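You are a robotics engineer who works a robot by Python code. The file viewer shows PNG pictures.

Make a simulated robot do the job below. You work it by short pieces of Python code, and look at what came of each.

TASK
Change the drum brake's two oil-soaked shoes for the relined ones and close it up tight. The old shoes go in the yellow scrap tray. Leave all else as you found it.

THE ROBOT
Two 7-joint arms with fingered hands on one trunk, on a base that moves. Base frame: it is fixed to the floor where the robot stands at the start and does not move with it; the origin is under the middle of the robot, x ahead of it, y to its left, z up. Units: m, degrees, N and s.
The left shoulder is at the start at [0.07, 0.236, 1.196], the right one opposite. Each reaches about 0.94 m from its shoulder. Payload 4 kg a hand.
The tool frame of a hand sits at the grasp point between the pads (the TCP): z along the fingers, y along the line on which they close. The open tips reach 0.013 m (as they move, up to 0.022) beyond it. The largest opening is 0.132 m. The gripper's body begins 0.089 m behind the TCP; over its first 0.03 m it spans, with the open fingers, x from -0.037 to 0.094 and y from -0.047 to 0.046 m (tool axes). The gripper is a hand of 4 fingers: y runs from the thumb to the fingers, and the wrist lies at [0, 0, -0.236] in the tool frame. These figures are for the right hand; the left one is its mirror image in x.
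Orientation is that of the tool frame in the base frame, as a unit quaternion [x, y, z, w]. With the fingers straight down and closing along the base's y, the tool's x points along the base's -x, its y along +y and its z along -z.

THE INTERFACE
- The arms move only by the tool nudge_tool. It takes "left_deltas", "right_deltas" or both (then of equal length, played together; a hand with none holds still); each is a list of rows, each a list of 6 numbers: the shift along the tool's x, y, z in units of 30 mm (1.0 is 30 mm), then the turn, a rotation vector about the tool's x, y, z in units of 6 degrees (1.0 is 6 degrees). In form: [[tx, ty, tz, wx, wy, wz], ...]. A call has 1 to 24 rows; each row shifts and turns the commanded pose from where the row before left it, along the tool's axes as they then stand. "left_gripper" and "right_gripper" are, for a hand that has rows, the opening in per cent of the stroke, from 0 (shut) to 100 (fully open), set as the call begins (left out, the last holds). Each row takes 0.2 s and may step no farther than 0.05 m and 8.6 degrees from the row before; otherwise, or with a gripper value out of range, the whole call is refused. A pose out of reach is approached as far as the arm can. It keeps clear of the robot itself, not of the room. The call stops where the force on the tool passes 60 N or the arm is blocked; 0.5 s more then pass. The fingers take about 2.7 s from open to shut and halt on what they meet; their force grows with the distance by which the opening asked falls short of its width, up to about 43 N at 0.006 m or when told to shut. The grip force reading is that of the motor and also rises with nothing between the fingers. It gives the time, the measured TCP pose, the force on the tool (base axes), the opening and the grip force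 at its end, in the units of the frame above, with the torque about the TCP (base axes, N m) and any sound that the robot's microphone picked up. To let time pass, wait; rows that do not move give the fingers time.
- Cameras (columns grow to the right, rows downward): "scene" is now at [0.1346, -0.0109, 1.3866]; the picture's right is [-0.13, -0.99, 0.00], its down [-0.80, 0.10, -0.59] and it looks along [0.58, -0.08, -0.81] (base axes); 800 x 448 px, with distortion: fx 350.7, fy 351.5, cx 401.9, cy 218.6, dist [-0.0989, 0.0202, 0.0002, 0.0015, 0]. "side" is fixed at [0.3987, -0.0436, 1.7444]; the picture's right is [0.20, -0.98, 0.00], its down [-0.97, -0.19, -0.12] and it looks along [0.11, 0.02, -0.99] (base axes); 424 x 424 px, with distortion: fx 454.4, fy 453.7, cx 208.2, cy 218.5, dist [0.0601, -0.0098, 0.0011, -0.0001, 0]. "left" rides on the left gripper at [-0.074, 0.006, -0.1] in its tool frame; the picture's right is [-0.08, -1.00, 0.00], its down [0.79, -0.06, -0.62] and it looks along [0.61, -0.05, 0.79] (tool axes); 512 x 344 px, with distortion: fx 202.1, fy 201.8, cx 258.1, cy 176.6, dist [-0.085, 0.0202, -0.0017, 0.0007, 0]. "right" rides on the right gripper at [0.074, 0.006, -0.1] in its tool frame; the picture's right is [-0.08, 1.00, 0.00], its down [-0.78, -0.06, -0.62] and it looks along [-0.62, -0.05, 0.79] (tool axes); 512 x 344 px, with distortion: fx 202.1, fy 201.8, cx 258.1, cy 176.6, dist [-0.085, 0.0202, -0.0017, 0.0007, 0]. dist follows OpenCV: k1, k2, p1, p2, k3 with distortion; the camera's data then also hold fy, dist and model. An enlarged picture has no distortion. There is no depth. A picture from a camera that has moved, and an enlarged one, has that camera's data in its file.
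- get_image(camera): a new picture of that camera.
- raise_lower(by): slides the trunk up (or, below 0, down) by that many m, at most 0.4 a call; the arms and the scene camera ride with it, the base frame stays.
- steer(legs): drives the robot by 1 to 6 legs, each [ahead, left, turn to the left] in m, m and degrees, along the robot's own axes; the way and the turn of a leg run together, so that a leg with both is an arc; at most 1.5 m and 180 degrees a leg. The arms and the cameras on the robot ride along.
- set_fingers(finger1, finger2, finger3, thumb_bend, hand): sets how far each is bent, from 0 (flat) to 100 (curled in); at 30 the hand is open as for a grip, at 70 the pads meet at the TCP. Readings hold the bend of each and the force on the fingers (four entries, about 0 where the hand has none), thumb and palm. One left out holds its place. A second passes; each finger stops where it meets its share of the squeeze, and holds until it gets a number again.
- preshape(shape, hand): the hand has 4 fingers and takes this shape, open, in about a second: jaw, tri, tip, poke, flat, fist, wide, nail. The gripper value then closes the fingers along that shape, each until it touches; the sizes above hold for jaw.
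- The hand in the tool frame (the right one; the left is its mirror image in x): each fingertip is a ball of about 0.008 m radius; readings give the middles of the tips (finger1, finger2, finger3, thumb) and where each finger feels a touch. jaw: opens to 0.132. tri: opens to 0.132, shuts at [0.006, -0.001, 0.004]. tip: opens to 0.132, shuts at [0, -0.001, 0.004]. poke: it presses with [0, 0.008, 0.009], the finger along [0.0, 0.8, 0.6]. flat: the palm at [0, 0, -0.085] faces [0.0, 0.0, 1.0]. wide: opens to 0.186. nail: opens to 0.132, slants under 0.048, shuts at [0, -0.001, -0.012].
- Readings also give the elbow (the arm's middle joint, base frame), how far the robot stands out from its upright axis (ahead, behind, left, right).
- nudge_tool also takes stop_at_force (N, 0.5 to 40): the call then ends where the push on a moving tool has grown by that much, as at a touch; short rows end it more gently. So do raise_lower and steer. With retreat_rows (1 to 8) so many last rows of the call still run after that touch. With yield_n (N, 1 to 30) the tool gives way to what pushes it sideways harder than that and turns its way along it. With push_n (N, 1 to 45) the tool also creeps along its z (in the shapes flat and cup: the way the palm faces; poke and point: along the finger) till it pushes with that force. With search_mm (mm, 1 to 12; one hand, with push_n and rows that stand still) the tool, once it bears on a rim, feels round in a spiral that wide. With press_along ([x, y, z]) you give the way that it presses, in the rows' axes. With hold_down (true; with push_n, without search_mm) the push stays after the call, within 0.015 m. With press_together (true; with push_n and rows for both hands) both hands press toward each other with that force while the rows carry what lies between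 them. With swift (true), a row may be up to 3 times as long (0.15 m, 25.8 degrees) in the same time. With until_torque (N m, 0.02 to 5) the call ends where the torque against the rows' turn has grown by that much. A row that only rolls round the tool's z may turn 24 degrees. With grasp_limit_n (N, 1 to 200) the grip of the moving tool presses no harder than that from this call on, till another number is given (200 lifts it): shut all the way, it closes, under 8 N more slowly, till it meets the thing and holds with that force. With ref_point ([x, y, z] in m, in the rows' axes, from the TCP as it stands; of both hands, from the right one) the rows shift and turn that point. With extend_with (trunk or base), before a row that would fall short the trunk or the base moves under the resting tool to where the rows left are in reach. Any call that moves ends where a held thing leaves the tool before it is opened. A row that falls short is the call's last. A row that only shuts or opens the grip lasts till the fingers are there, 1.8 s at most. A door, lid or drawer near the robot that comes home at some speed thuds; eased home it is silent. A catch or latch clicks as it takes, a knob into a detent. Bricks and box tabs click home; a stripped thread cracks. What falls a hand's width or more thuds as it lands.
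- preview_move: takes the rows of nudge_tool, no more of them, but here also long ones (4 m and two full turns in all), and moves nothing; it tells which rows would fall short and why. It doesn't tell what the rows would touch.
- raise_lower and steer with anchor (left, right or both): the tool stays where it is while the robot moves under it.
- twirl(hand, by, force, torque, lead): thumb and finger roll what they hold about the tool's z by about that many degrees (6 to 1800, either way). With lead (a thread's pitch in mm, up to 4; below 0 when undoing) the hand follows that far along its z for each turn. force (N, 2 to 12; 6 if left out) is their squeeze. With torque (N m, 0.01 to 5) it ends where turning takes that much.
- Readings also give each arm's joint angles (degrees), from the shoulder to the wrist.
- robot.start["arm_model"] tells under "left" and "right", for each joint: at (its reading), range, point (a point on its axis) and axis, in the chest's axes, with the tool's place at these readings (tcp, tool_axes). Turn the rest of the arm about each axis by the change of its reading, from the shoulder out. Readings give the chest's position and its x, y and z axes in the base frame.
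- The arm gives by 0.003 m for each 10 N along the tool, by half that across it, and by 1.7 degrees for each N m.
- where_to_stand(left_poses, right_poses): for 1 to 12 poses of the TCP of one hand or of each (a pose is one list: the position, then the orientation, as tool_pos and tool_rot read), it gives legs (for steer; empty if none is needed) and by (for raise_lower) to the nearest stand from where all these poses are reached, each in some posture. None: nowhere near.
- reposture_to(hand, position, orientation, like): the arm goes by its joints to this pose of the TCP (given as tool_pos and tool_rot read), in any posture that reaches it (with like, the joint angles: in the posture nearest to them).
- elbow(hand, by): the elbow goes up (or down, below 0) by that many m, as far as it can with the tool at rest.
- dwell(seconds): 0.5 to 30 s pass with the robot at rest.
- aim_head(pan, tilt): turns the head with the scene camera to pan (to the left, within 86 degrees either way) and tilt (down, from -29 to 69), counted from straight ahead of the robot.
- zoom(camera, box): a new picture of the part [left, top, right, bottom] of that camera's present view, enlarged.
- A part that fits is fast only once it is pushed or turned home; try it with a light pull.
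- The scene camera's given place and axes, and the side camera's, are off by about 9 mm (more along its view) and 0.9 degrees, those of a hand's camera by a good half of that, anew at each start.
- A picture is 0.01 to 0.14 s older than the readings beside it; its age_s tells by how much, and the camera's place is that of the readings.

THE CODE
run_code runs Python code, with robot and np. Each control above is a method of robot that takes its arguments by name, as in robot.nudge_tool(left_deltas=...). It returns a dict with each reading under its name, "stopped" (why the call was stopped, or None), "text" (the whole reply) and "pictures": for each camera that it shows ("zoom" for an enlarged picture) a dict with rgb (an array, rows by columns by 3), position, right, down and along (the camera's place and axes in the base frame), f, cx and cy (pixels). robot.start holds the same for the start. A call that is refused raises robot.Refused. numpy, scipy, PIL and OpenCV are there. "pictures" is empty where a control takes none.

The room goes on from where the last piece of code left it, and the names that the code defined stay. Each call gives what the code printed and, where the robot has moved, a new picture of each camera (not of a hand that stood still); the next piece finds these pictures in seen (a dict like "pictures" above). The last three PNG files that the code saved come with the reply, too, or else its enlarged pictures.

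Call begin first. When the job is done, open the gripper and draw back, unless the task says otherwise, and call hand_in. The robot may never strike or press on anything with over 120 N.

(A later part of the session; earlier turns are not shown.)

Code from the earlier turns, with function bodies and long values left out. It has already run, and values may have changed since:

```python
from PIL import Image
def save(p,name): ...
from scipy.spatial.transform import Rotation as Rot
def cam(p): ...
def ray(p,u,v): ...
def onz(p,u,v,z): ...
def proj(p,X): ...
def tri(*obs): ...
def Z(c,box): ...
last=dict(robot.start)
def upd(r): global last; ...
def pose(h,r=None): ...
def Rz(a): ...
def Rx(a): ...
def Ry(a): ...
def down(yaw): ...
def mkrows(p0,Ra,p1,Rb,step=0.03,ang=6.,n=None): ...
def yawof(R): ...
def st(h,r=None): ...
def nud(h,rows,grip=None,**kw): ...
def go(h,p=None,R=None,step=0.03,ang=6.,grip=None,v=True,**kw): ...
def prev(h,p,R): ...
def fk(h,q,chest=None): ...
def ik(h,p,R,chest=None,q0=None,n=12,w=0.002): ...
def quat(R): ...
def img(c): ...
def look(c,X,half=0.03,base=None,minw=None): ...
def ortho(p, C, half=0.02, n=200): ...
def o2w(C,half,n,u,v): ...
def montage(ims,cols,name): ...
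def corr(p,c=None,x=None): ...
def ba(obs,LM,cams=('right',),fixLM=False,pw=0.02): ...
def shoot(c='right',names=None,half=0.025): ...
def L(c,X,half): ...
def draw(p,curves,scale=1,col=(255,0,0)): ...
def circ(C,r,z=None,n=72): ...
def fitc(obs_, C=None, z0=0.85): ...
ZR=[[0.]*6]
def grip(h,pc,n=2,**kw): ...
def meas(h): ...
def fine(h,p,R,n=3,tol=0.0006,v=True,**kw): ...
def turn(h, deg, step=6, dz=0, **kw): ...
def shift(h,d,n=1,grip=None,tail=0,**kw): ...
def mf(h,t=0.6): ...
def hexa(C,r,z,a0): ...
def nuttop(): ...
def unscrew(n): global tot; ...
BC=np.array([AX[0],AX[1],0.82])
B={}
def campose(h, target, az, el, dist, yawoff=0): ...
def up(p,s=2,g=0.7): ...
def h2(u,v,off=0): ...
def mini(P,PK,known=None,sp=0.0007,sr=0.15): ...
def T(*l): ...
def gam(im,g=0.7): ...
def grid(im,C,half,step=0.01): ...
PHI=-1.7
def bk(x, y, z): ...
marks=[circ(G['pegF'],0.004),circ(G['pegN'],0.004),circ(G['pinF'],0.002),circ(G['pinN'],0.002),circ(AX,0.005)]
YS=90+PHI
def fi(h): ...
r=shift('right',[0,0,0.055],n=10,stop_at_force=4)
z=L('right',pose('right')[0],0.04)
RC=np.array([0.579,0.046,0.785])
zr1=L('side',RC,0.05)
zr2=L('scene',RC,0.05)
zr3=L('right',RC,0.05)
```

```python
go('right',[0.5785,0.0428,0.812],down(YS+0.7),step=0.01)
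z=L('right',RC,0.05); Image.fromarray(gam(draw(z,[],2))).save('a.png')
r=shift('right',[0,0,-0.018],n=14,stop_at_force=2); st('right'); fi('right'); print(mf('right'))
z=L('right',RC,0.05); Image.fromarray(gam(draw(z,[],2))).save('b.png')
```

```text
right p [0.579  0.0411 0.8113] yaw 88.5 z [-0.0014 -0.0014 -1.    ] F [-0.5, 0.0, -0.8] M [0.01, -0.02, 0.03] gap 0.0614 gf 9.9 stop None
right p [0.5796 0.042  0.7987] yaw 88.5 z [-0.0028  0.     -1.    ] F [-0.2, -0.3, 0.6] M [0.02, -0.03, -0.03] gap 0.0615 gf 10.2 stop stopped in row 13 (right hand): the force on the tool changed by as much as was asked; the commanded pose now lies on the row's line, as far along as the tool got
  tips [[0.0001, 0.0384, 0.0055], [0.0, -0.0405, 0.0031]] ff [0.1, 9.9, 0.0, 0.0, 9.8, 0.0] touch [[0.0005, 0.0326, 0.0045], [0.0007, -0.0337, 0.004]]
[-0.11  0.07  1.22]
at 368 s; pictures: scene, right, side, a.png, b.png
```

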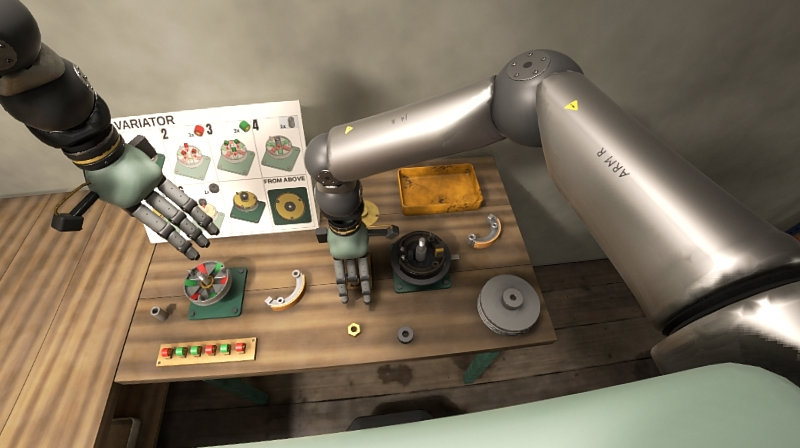

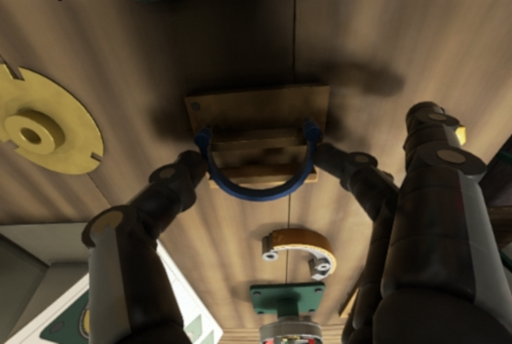

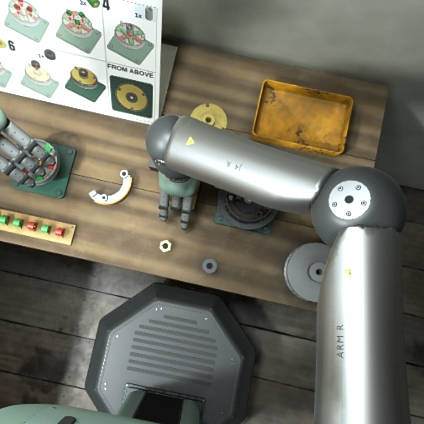

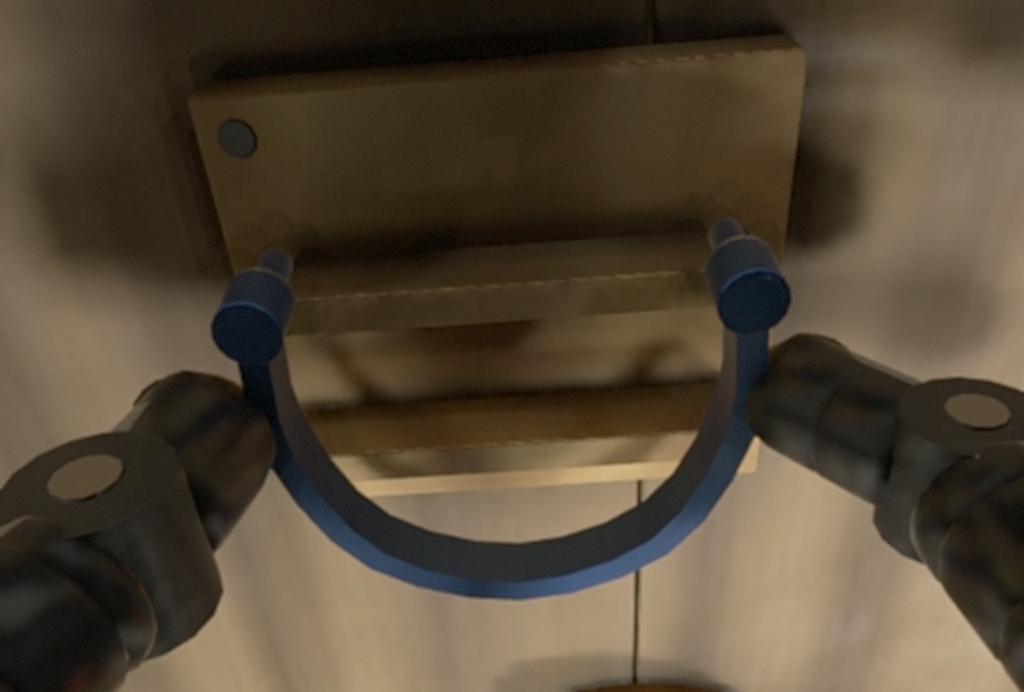

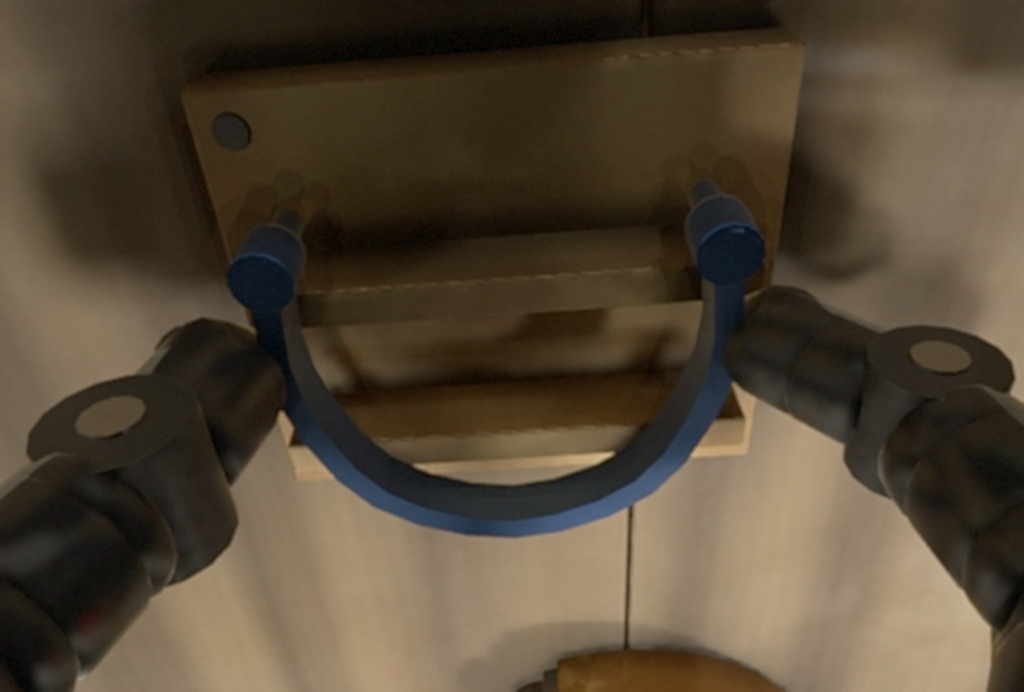

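```python
grip('right',60,3); st('right'); fi('right')
z=L('right',RC,0.05); a=gam(draw(z,[],2))
shift('right',[0,0,0.05],n=5)
z=L('right',RC,0.05); montage([a,gam(draw(z,[],2))],1,'b.png')
go('right',[0.575,0.0,0.93],down(60))
go('right',bk(-22,0,0.93),down(PHI)); go('right',bk(-22,0,0.915),down(PHI),grip=90)
z=L('right',BC,0.06); B['n0']=z; Image.fromarray(gam(draw(z,marks[2:],2))).save('c.png')
```

```text
right p [0.5797 0.0419 0.7985] yaw 88.5 z [-0.0028  0.     -1.    ] F [0.3, -0.3, 0.3] M [0.0, 0.02, 0.02] gap 0.0788 gf 0.1 stop None
  tips [[-0.0001, 0.0483, 0.0051], [0.0003, -0.0491, 0.0028]] ff [0.0, 0.0, 0.1, 0.0, 0.0, 0.0] touch [[0.0013, 0.0329, 0.0051], [0.0006, -0.0336, 0.0044]]
right p [ 0.5754 -0.0022  0.9302] yaw 60.3 z [ 0.0092 -0.0039 -1.    ] F [0.7, -0.9, -0.3] M [-0.03, 0.0, 0.01] gap 0.0789 gf 0.1 stop None
right p [ 0.5533 -0.0977  0.9303] yaw -1.9 z [-0.0059  0.0061 -1.    ] F [0.0, 0.0, -0.2] M [0.04, 0.0, -0.01] gap 0.0789 gf 0.0 stop None
right p [ 0.553  -0.0995  0.9146] yaw -1.4 z [ 0.0021  0.006  -1.    ] F [0.3, -0.9, 0.2] M [0.03, 0.01, 0.01] gap 0.1046 gf 0.1 stop None
at 377 s; pictures: scene, right, side, b.png, c.png
```

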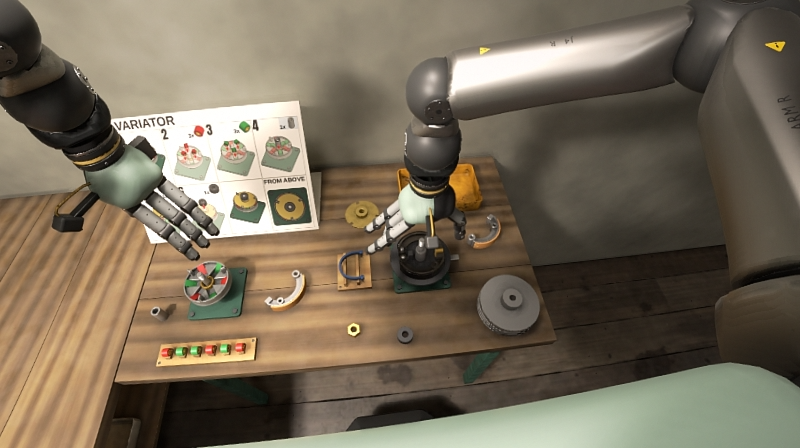

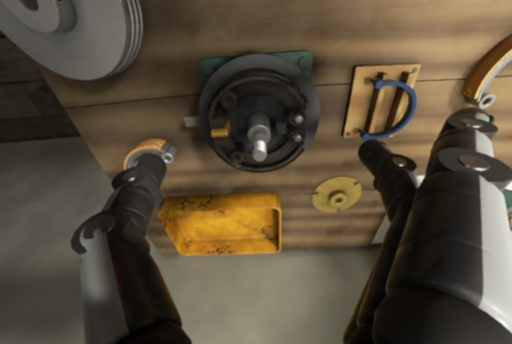

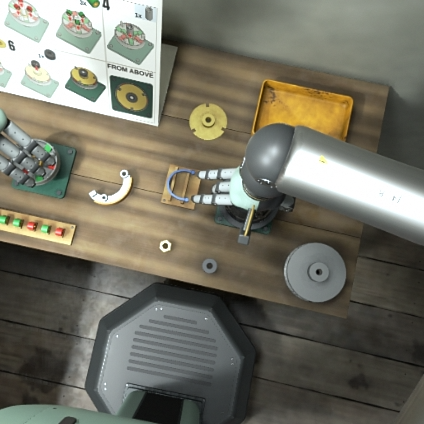

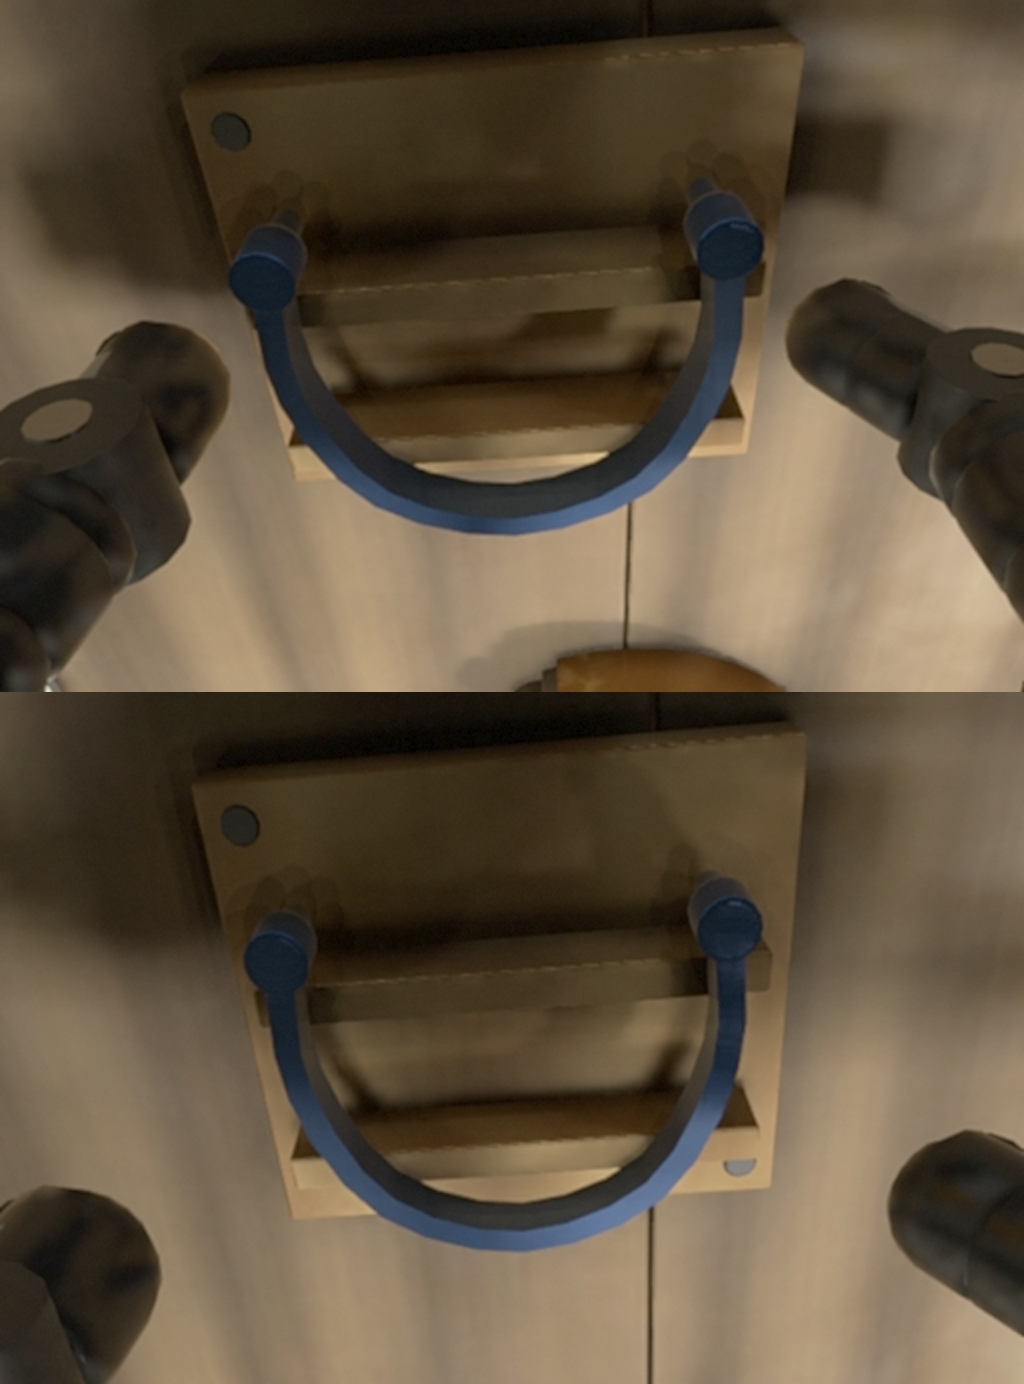

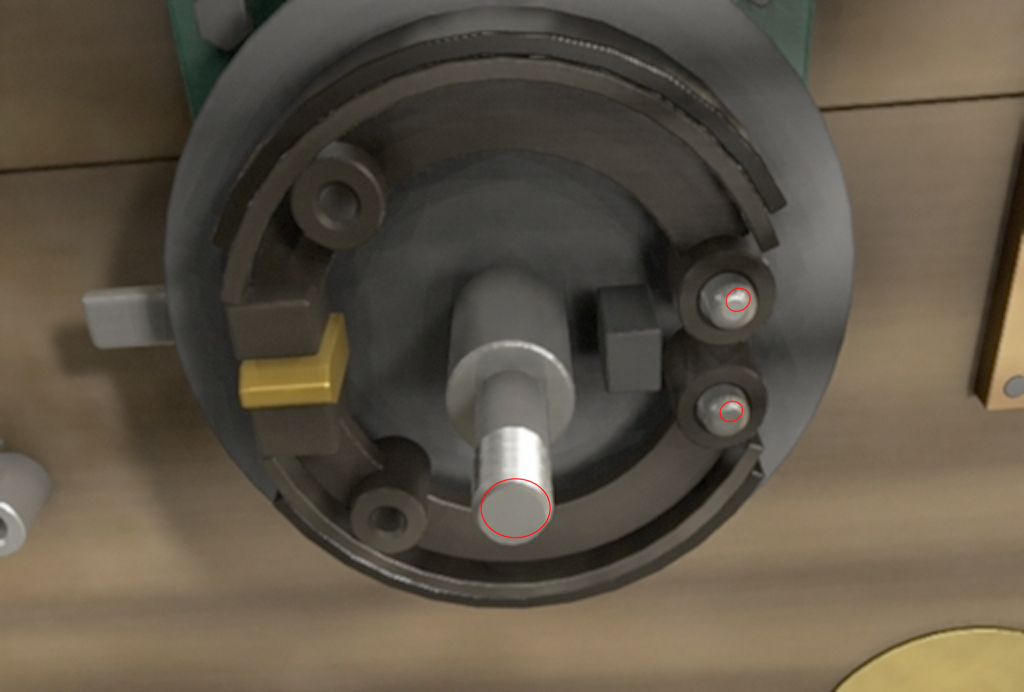

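```python
grip('right',84,2); print(last['right_finger_gap'],last['right_fingertips'])
go('right',bk(-21.5,0.8,0.85),down(PHI),step=0.015)
go('right',bk(-21.5,0.8,0.835),down(PHI),step=0.008)
r=shift('right',[0,0,-0.016],n=8,stop_at_force=3); st('right'); fi('right')
def tipmarks(h):
    p,R=pose(h); return [circ(p+R@np.array(t),0.008) for t in last[h+'_fingertips'][1::2]]
z=L('right',bk(-15,0,0.815),0.055);Image.fromarray(gam(draw(z,marks[2:]+tipmarks('right'),2))).save('a.png')
```

```text
0.1088 [[0.0231, 0.0991, -0.0091], [0.0003, 0.0634, 0.0052], [-0.0233, 0.0987, -0.0096], [-0.0001, -0.0648, 0.0032]]
right p [ 0.5537 -0.1017  0.8494] yaw -1.9 z [ 0.0061  0.0039 -1.    ] F [-0.2, 0.0, -0.2] M [-0.04, 0.01, 0.0] gap 0.1085 gf 0.1 stop None
right p [ 0.5537 -0.0966  0.8348] yaw -1.6 z [-0.002 -0.002 -1.   ] F [0.4, 0.5, 0.1] M [-0.04, -0.01, -0.02] gap 0.1085 gf 0.1 stop None
right p [ 0.555  -0.097   0.8199] yaw -1.6 z [-0.002 -0.002 -1.   ] F [0.0, -0.3, 1.1] M [-0.01, 0.02, -0.02] gap 0.1085 gf 0.0 stop None
  tips [[0.0003, 0.0634, 0.0052], [-0.0001, -0.0648, 0.0032]] ff [0.1, 0.0, 0.0, 0.1, 0.0, 0.1] touch [[0.0013, 0.0329, 0.0051], [0.0006, -0.0336, 0.0044]]
at 382 s; pictures: scene, right, side, a.png
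```

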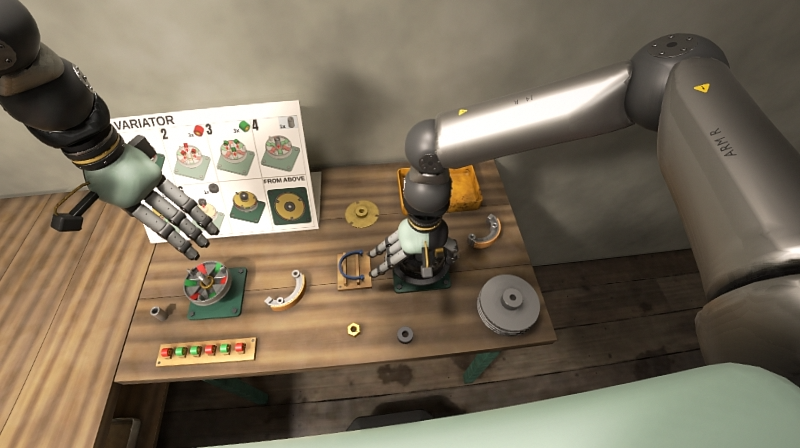

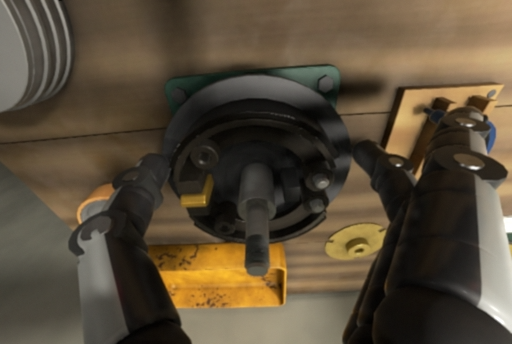

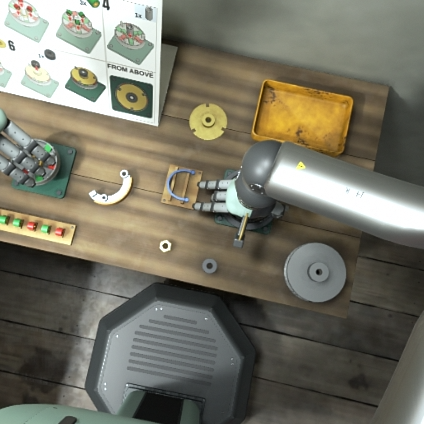

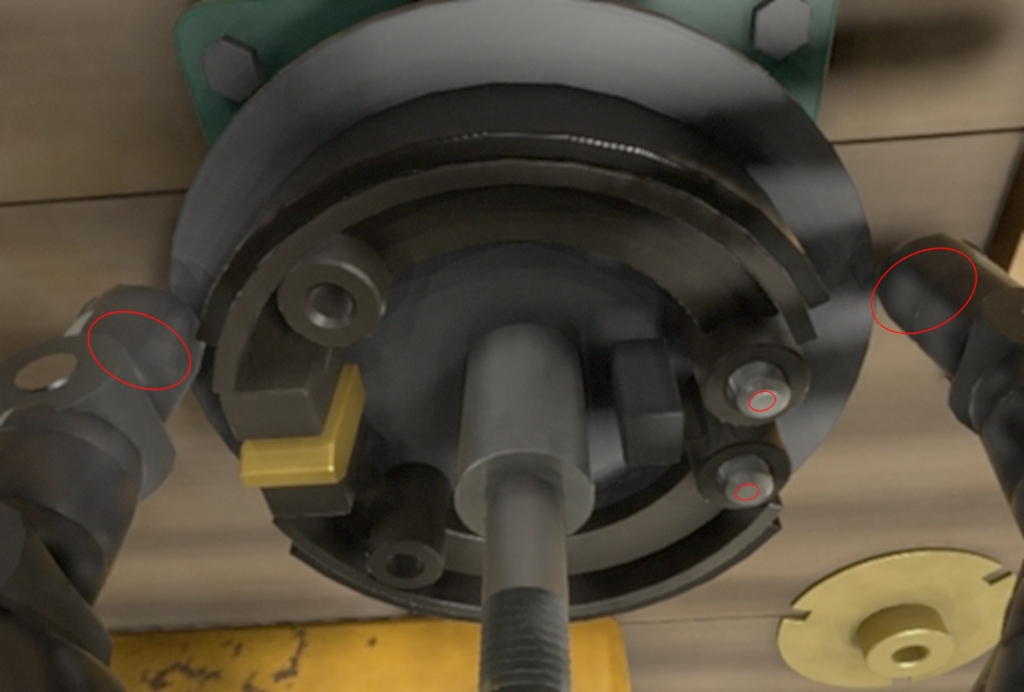

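```python
EST={h:pose(h) for h in ('left','right')}
def nud(h,rows,grip=None,K=0.3,**kw):
    a={h+'_deltas':rows}
    if grip is not None: a[h+'_gripper']=float(grip)
    r=upd(robot.nudge_tool(**a,**kw))
    p,R=EST[h]; ref=np.array(kw.get('ref_point',[0,0,0]),float)
    for row in rows:
        c=p+R@ref+R@np.array(row[:3])*0.03; R=R@Rot.from_rotvec(np.radians(np.array(row[3:])*6)).as_matrix(); p=c-R@ref
    pm,Rm=pose(h)
    if r['stopped'] or 'push_n' in kw or 'yield_n' in kw or np.linalg.norm(pm-p)>0.006: K=1.
    elif not np.any(np.array(rows)): K=0.15
    EST[h]=(p+K*(pm-p), R@Rot.from_rotvec(K*Rot.from_matrix(R.T@Rm).as_rotvec()).as_matrix())
    return r
def go(h,p=None,R=None,step=0.03,ang=6.,grip=None,v=True,**kw):
    p0,Ra=EST[h]
    p=p0 if p is None else np.array(p,float); R=Ra if R is None else R
    rows=mkrows(p0,Ra,p,R,step,ang)
    for i in range(0,len(rows),24):
        r=nud(h,rows[i:i+24],grip,**kw)
        if r['stopped']: break
    if v: st(h)
    return r
def shift(h,d,n=1,grip=None,tail=0,**kw):
    p,R=EST[h]; v=R.T@np.array(d,float)/n/0.03
    return nud(h,[[float(v[0]),float(v[1]),float(v[2]),0,0,0]]*n+ZR*tail,grip,**kw)
go('right',bk(-21.5,0.8,0.8185),down(PHI),step=0.002)
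grip('right',62,3,grasp_limit_n=15); meas('right'); st('right'); fi('right'); print(mf('right'))
z=L('right',bk(-15,0,0.815),0.055);Image.fromarray(gam(draw(z,marks[2:]+tipmarks('right'),2))).save('a.png')
```

```text
right p [ 0.5547 -0.0985  0.818 ] yaw -1.6 z [-0.002 -0.002 -1.   ] F [0.7, 0.8, -0.4] M [0.03, -0.01, 0.01] gap 0.1085 gf 0.1 stop None
right p [ 0.555  -0.0982  0.8178] yaw -1.6 z [-0.002  0.    -1.   ] F [1.2, 1.4, 1.5] M [0.07, -0.04, -0.04] gap 0.0868 gf 15.1 stop None
  tips [[0.0003, 0.0499, 0.0049], [0.0002, -0.0553, 0.0043]] ff [0.0, 15.7, 0.1, 0.0, 14.6, 0.0] touch [[0.0004, 0.0462, 0.0053], [-0.0003, -0.0487, 0.0023]]
[1.45 0.48 0.7 ]
at 386 s; pictures: scene, right, side, a.png
```

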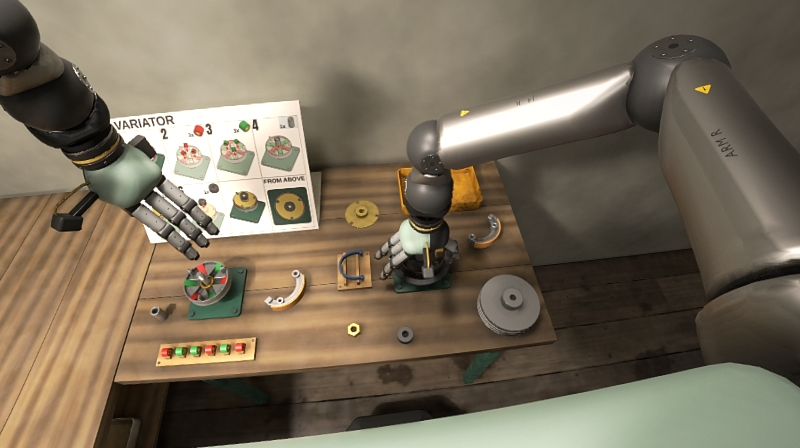

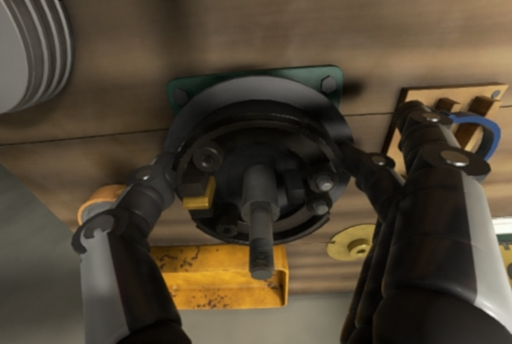

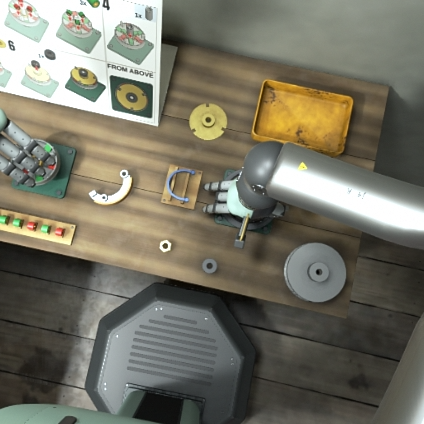

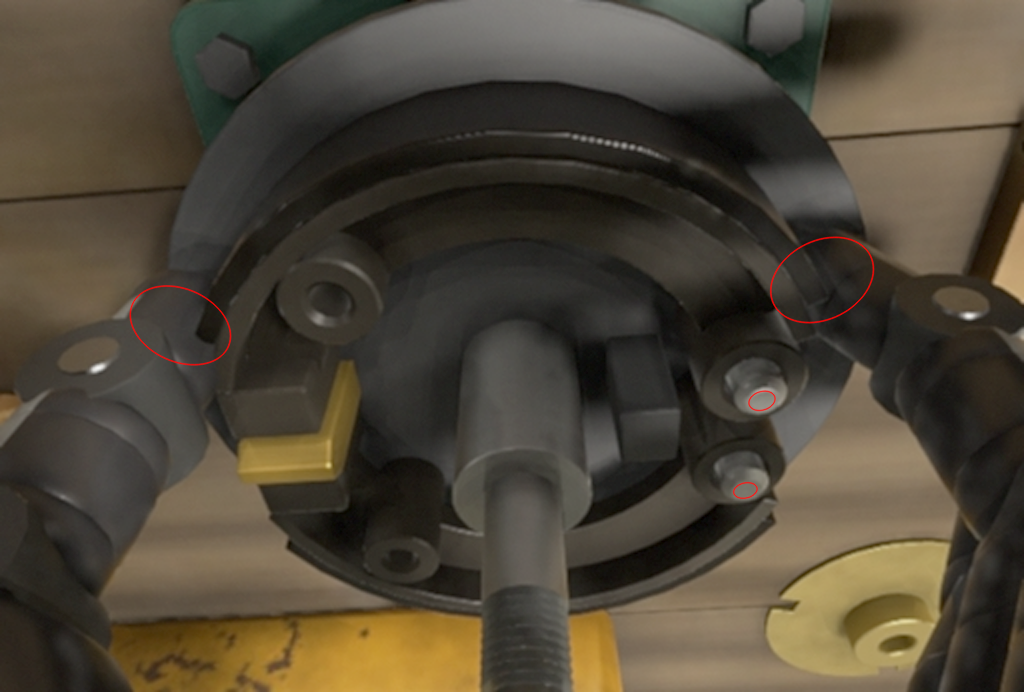

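```python
for i in range(3):
    r=shift('right',[0,0,0.011],n=6,stop_at_force=6); f=mf('right'); st('right'); print(f); fi('right')
    if r['stopped']: break
z=L('right',pose('right')[0],0.06);Image.fromarray(gam(draw(z,marks[2:],2))).save('a.png'); ZO=z; ZOp=pose('right')
```

```text
right p [ 0.5536 -0.0978  0.8277] yaw -1.7 z [-0.    -0.002 -1.   ] F [2.1, 0.8, -1.2] M [-0.02, -0.04, -0.06] gap 0.0926 gf 14.8 stop None
[ 2.43  1.08 -1.43]
  tips [[0.0003, 0.0499, 0.0049], [0.0002, -0.0553, 0.0043]] ff [0.1, 16.0, 0.0, 0.0, 13.5, 0.0] touch [[0.001, 0.046, 0.0057], [-0.0007, -0.0499, 0.0042]]
right p [ 0.5542 -0.0985  0.8392] yaw -1.6 z [-0.002 -0.002 -1.   ] F [0.8, 1.2, -1.2] M [0.05, -0.01, 0.01] gap 0.0926 gf 15.0 stop None
[ 1.11  0.41 -1.06]
  tips [[0.0003, 0.0499, 0.0049], [0.0002, -0.0553, 0.0043]] ff [0.0, 15.6, 0.0, 0.0, 13.7, 0.0] touch [[-0.0003, 0.0449, 0.0052], [0.0002, -0.0504, 0.0045]]
right p [ 0.5531 -0.0988  0.8505] yaw -1.6 z [-0.002 -0.002 -1.   ] F [0.0, -0.3, -1.4] M [0.01, -0.01, 0.01] gap 0.0925 gf 15.1 stop None
[ 0.03  0.22 -1.03]
  tips [[0.0003, 0.0499, 0.0049], [0.0002, -0.0553, 0.0043]] ff [0.0, 15.5, 0.0, 0.0, 14.2, 0.1] touch [[-0.0001, 0.0452, 0.0049], [-0.0007, -0.0509, 0.0034]]
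at 393 s; pictures: scene, right, side, a.png
```

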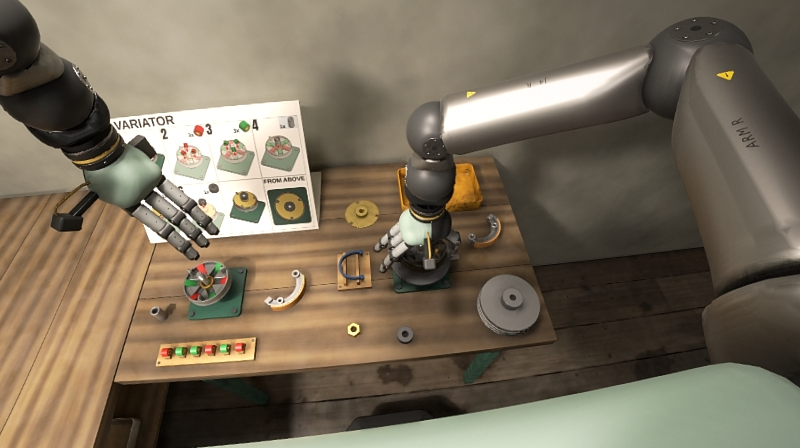

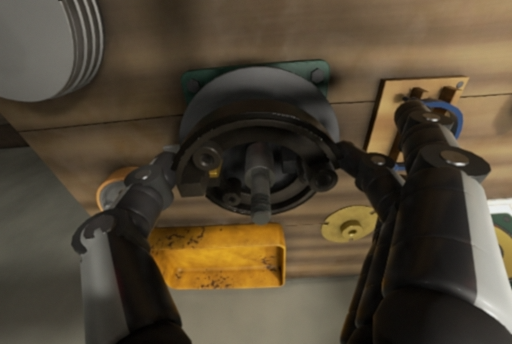

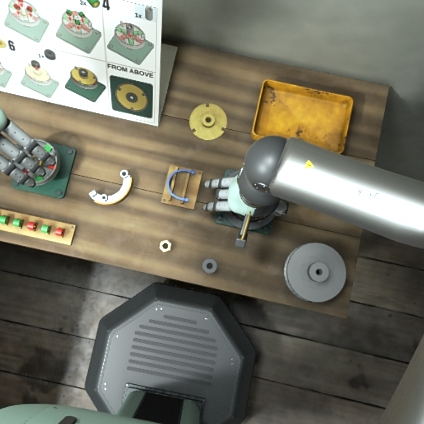

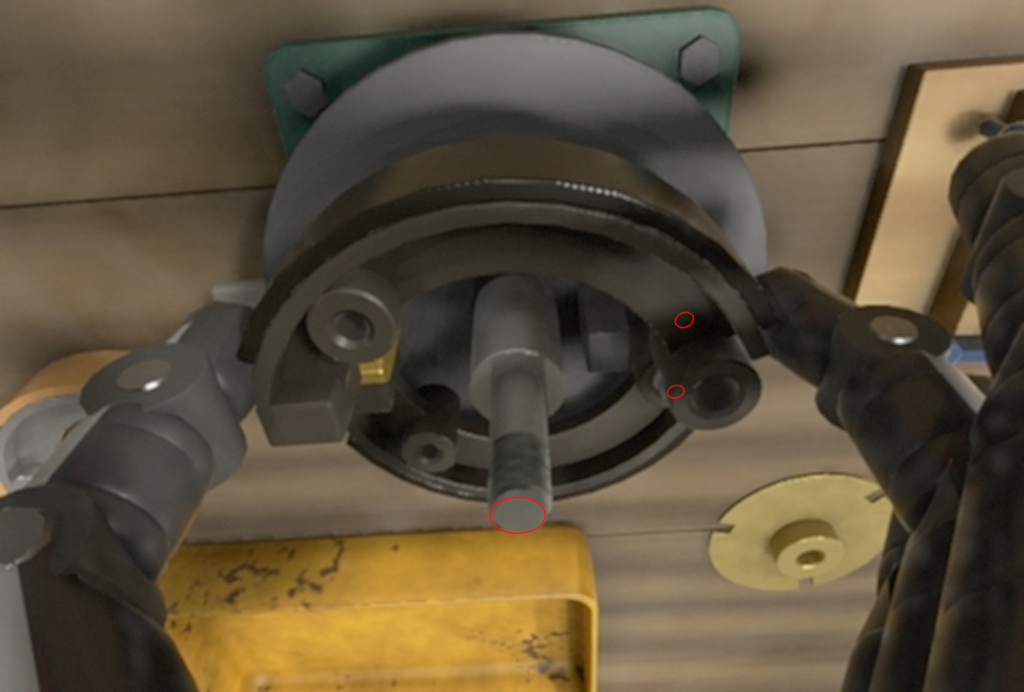

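```python
shift('right',[-0.003,0,0.03],n=5); 
go('right',[0.53,-0.10,0.92],down(PHI),step=0.015)
TC=np.array([0.782,-0.182,0.78])
zt1=L('side',TC,0.12); zt2=L('scene',TC,0.075)
montage([zt1['rgb'],zt2['rgb']],2,'c.png')
for x,t in ((0.81,15),(0.81,10),(0.765,0),(0.765,8)):
    print(x,t,prev('right',[x,-0.19,0.782],Ry(-t)@down(0))[:130].split('\n')[0],[(round(a[0]),a[1].round()) for a in ik('right',np.array([x,-0.19,0.782]),Ry(-t)@down(0),q0=np.array(last['right_joint angles']),n=1)])
print(last['right_bend'],last['right_fingertips'])
```

```text
right p [ 0.5293 -0.1006  0.9192] yaw -1.6 z [ 0.  0. -1.] F [0.6, 0.7, -1.3] M [-0.05, 0.01, 0.03] gap 0.0925 gf 15.1 stop None
0.81 15 every row is in reach [(24, array([ 69.,  15., -83.,  36., -60., -17.,  14.]))]
0.81 10 every row is in reach [(23, array([  77.,    5., -120.,   25.,  -55.,   16.,   31.]))]
0.765 0 every row is in reach [(16, array([  80.,    3., -131.,   27.,  -58.,   30.,   37.]))]
0.765 8 every row is in reach [(21, array([  76.,   17., -101.,   46.,  -63.,   -3.,   30.]))]
[23.0, 45.0, 15.0, 40.0] [[0.023, 0.08, 0.0024], [0.0003, 0.0499, 0.0049], [-0.0236, 0.0889, -0.0009], [0.0002, -0.0553, 0.0043]]
at 395 s; pictures: scene, right, side, c.png
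```

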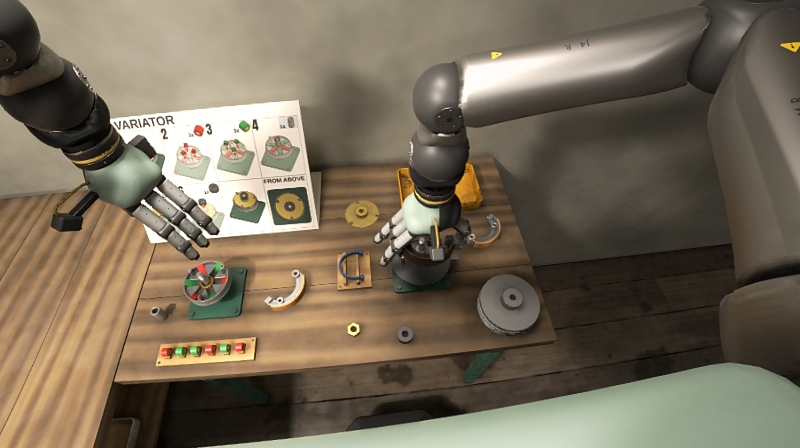

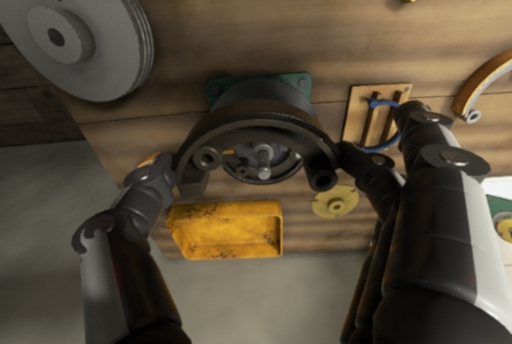

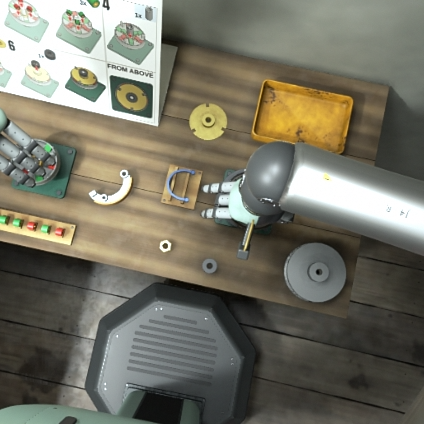

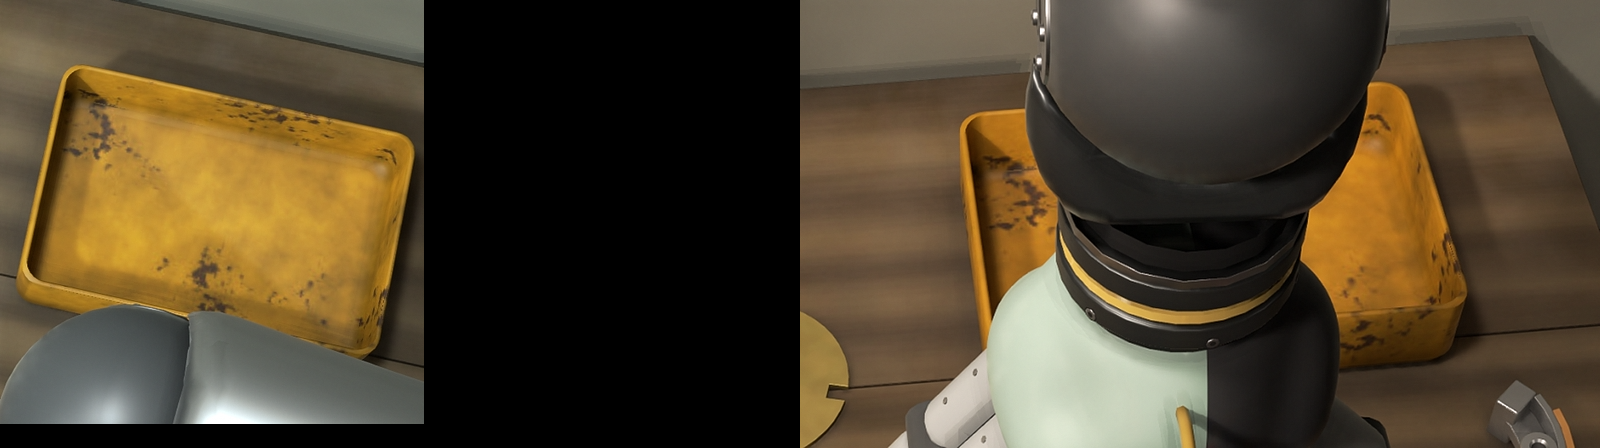

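```python
print(tri((zt1,70,68),(zt2,165,114)),tri((zt1,411,138),(zt2,601,86)),tri((zt1,373,348),(zt2,662,299)))
for u,v in [(72,78),(405,143),(368,342),(30,272)]: print(onz(zt1,u,v,0.797))
go('right',[0.66,-0.16,0.93],Ry(-5)@down(-1),step=0.02)
go('right',[0.808,-0.192,0.87],Ry(-12)@down(-1),step=0.015)
go('right',[0.808,-0.192,0.83],Ry(-12)@down(-1),step=0.01)
z=L('right',pose('right')[0],0.1);Image.fromarray(gam(draw(z,[],2))).save('a.png')
```

```text
(array([ 0.8383, -0.0874,  0.8041]), [0.0003, 0.0003]) (array([ 0.8392, -0.2834,  0.7948]), [0.0016, 0.0016]) (array([ 0.7164, -0.2794,  0.7949]), [0.0001, 0.0001])
[ 0.8361 -0.0897  0.797 ]
[ 0.8351 -0.2784  0.797 ]
[ 0.7185 -0.2758  0.797 ]
[ 0.7214 -0.0866  0.797 ]
right p [ 0.6572 -0.1614  0.9309] yaw -1.3 z [ 0.0919  0.003  -0.9958] F [0.0, 1.0, -1.0] M [-0.03, -0.02, 0.0] gap 0.0925 gf 15.3 stop None
right p [ 0.8069 -0.1918  0.8706] yaw -1.0 z [ 0.2089 -0.0019 -0.9779] F [-0.8, 0.6, -0.7] M [0.0, -0.02, -0.01] gap 0.0925 gf 14.5 stop None
right p [ 0.8101 -0.1924  0.8279] yaw -1.0 z [ 0.2089 -0.0019 -0.9779] F [0.1, 0.0, -0.6] M [-0.02, -0.02, -0.01] gap 0.0925 gf 14.8 stop None
at 402 s; pictures: scene, right, side, a.png
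```

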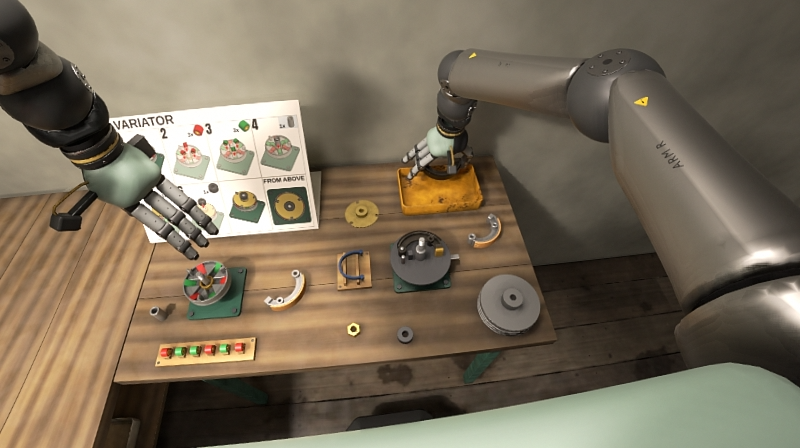

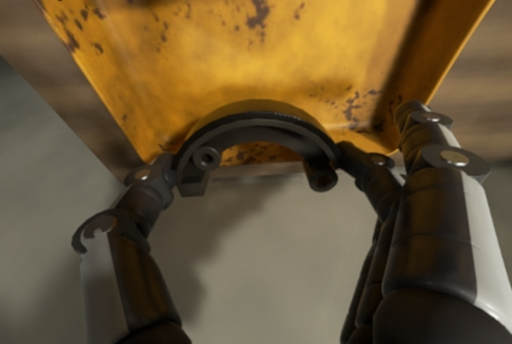

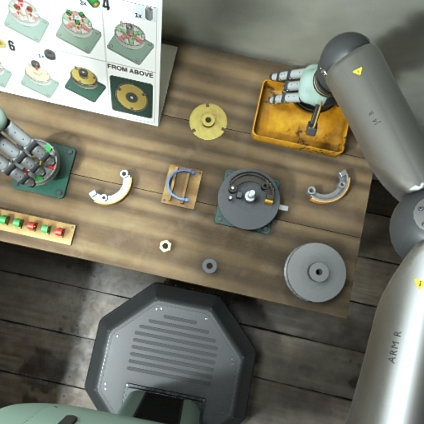

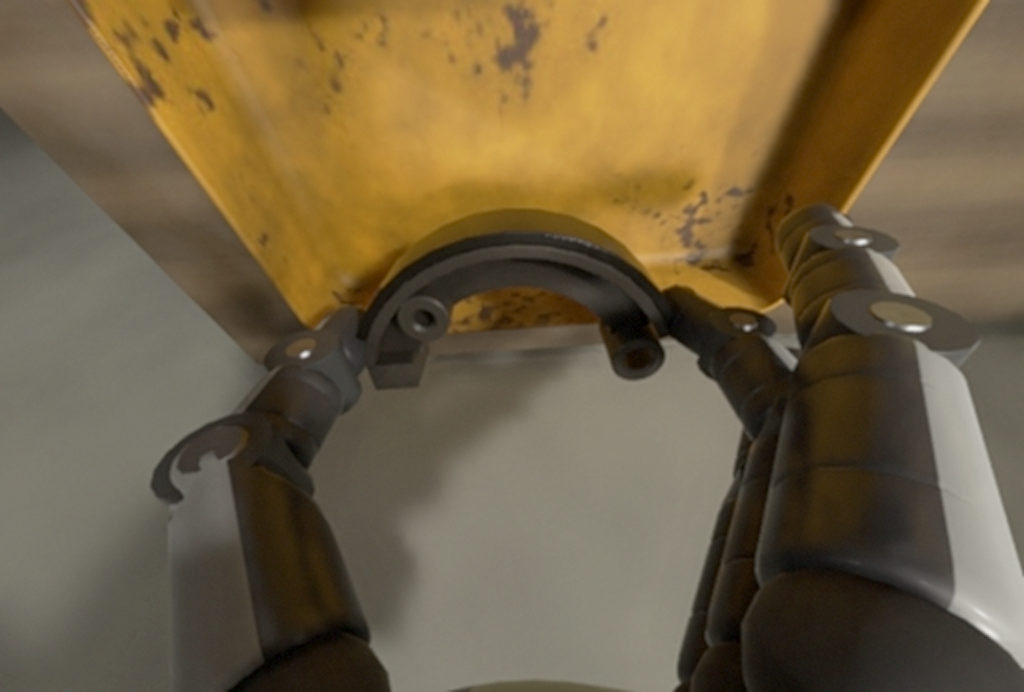

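```python
go('right',[0.761,-0.199,0.83],Ry(-5)@down(-1),step=0.01)
r=shift('right',[0,0,-0.058],n=22,stop_at_force=2.5); st('right'); fi('right'); print(mf('right'),last['right_finger forces'],last['right_bend'])
z=L('right',pose('right')[0],0.1);Image.fromarray(gam(draw(z,[],2))).save('a.png')
z=L('scene',TC,0.07);save(z,'b.png')
```

```text
right p [ 0.761  -0.1985  0.8315] yaw -1.0 z [ 0.0879  0.0012 -0.9961] F [-0.2, -1.2, -0.1] M [0.02, 0.02, -0.01] gap 0.0925 gf 15.4 stop None
right p [ 0.7625 -0.1987  0.7795] yaw -1.0 z [ 0.086   0.0032 -0.9963] F [0.0, 0.5, 0.0] M [0.04, 0.05, 0.01] gap 0.0917 gf 14.7 stop stopped in row 22 (right hand): the force on the tool changed by as much as was asked; the commanded pose now lies on the row's line, as far along as the tool got
  tips [[-0.0001, 0.0495, 0.0052], [0.0002, -0.0553, 0.0043]] ff [0.0, 17.0, 0.1, 0.0, 15.2, 0.0] touch [[0.0001, 0.0448, 0.0049], [0.0003, -0.0501, 0.0039]]
[0.28 0.13 0.91] [0.0, 16.9, 0.0, 0.0, 15.3, 0.0] [23.0, 45.0, 15.0, 40.0]
at 408 s; pictures: scene, right, side, a.png, b.png
```

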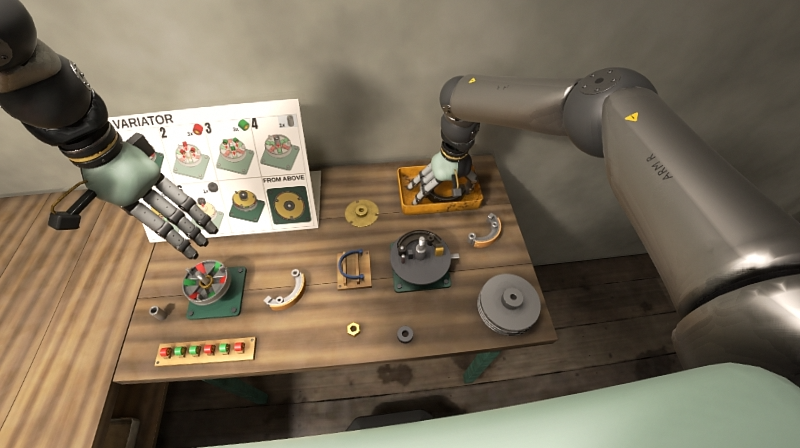

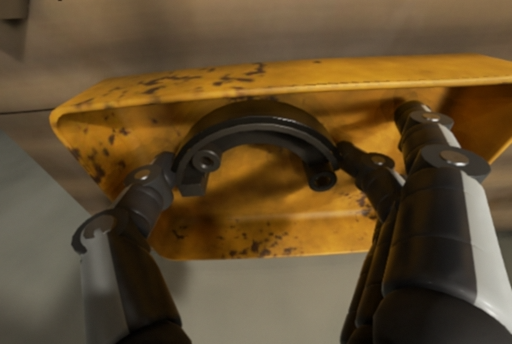

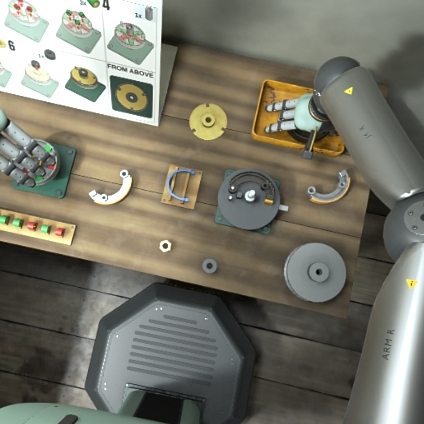

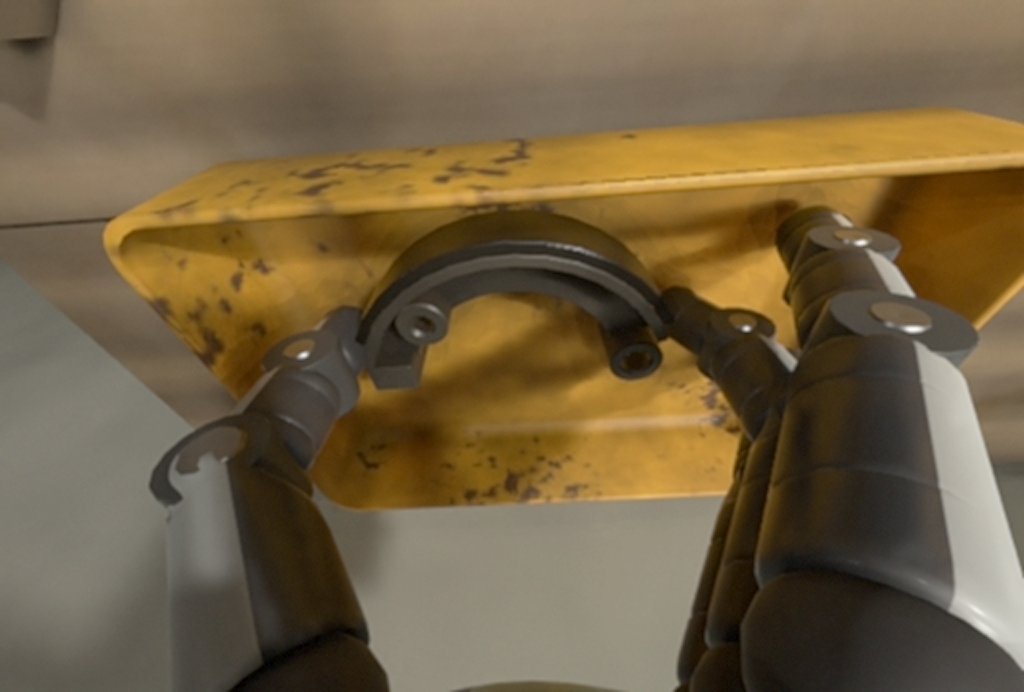

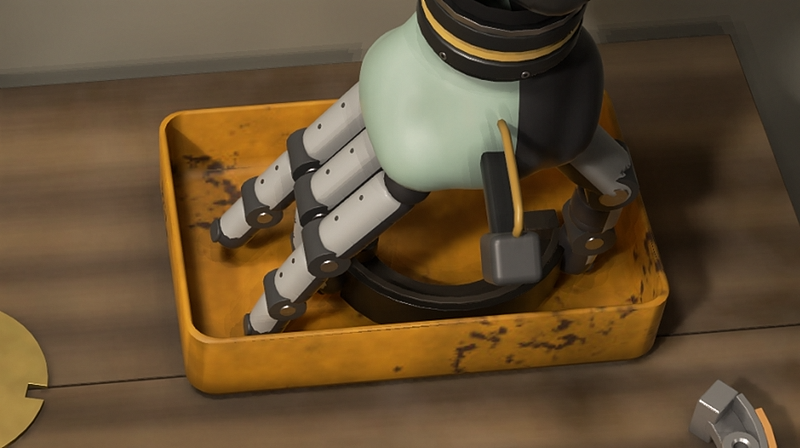

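```python
r=upd(robot.set_fingers(finger2=39,thumb_bend=34,hand='right')); meas('right'); st('right'); print(last['right_fingertips'],last['right_finger forces'])
r=shift('right',[0,0,0.045],n=9,stop_at_force=4); st('right')
assert not r['stopped']
go('right',[0.72,-0.17,0.93],down(0),step=0.02)
upd(robot.preshape(shape='tip',hand='right')); grip('right',84,2)
go('right',bk(21.5,0,0.94),down(90)); go('right',bk(21.5,-2,0.92),down(180+PHI)); print(last['right_joint angles'])
z=L('right',BC,0.06); B['f180']=z; Image.fromarray(gam(draw(z,marks[2:],2))).save('c.png')
```

```text
right p [ 0.7625 -0.1981  0.7802] yaw -1.0 z [ 0.0879  0.0012 -0.9961] F [-1.4, -0.2, 0.2] M [-0.01, 0.0, 0.01] gap 0.1358 gf 0.0 stop None
[[0.0232, 0.08, 0.0025], [-0.0001, 0.0589, 0.0066], [-0.0236, 0.0889, -0.0009], [-0.0004, -0.0687, 0.0044]] [0.1, 0.0, 0.0, 0.1, 0.0, 0.0]
right p [ 0.761  -0.1982  0.8253] yaw -1.2 z [ 0.0879  0.0011 -0.9961] F [-0.7, 0.4, 0.6] M [-0.03, -0.01, 0.0] gap 0.1357 gf 0.1 stop None
right p [ 0.7191 -0.1709  0.9302] yaw 0.0 z [-0.002  0.    -1.   ] F [0.0, -0.6, 0.4] M [0.0, 0.02, -0.01] gap 0.1357 gf 0.1 stop None
right p [ 0.5959 -0.1005  0.9411] yaw 90.0 z [ 0.0042 -0.0014 -1.    ] F [0.2, 0.0, 0.1] M [0.03, -0.02, 0.02] gap 0.111 gf 0.0 stop None
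right p [ 0.5958 -0.1023  0.9178] yaw 178.2 z [-0.006  -0.0019 -1.    ] F [-0.2, 0.3, 0.1] M [0.02, 0.01, -0.01] gap 0.111 gf 0.0 stop None
[111.4, 19.2, -128.5, 102.3, -55.8, 13.5, -97.9]
at 424 s; pictures: scene, right, side, c.png
```

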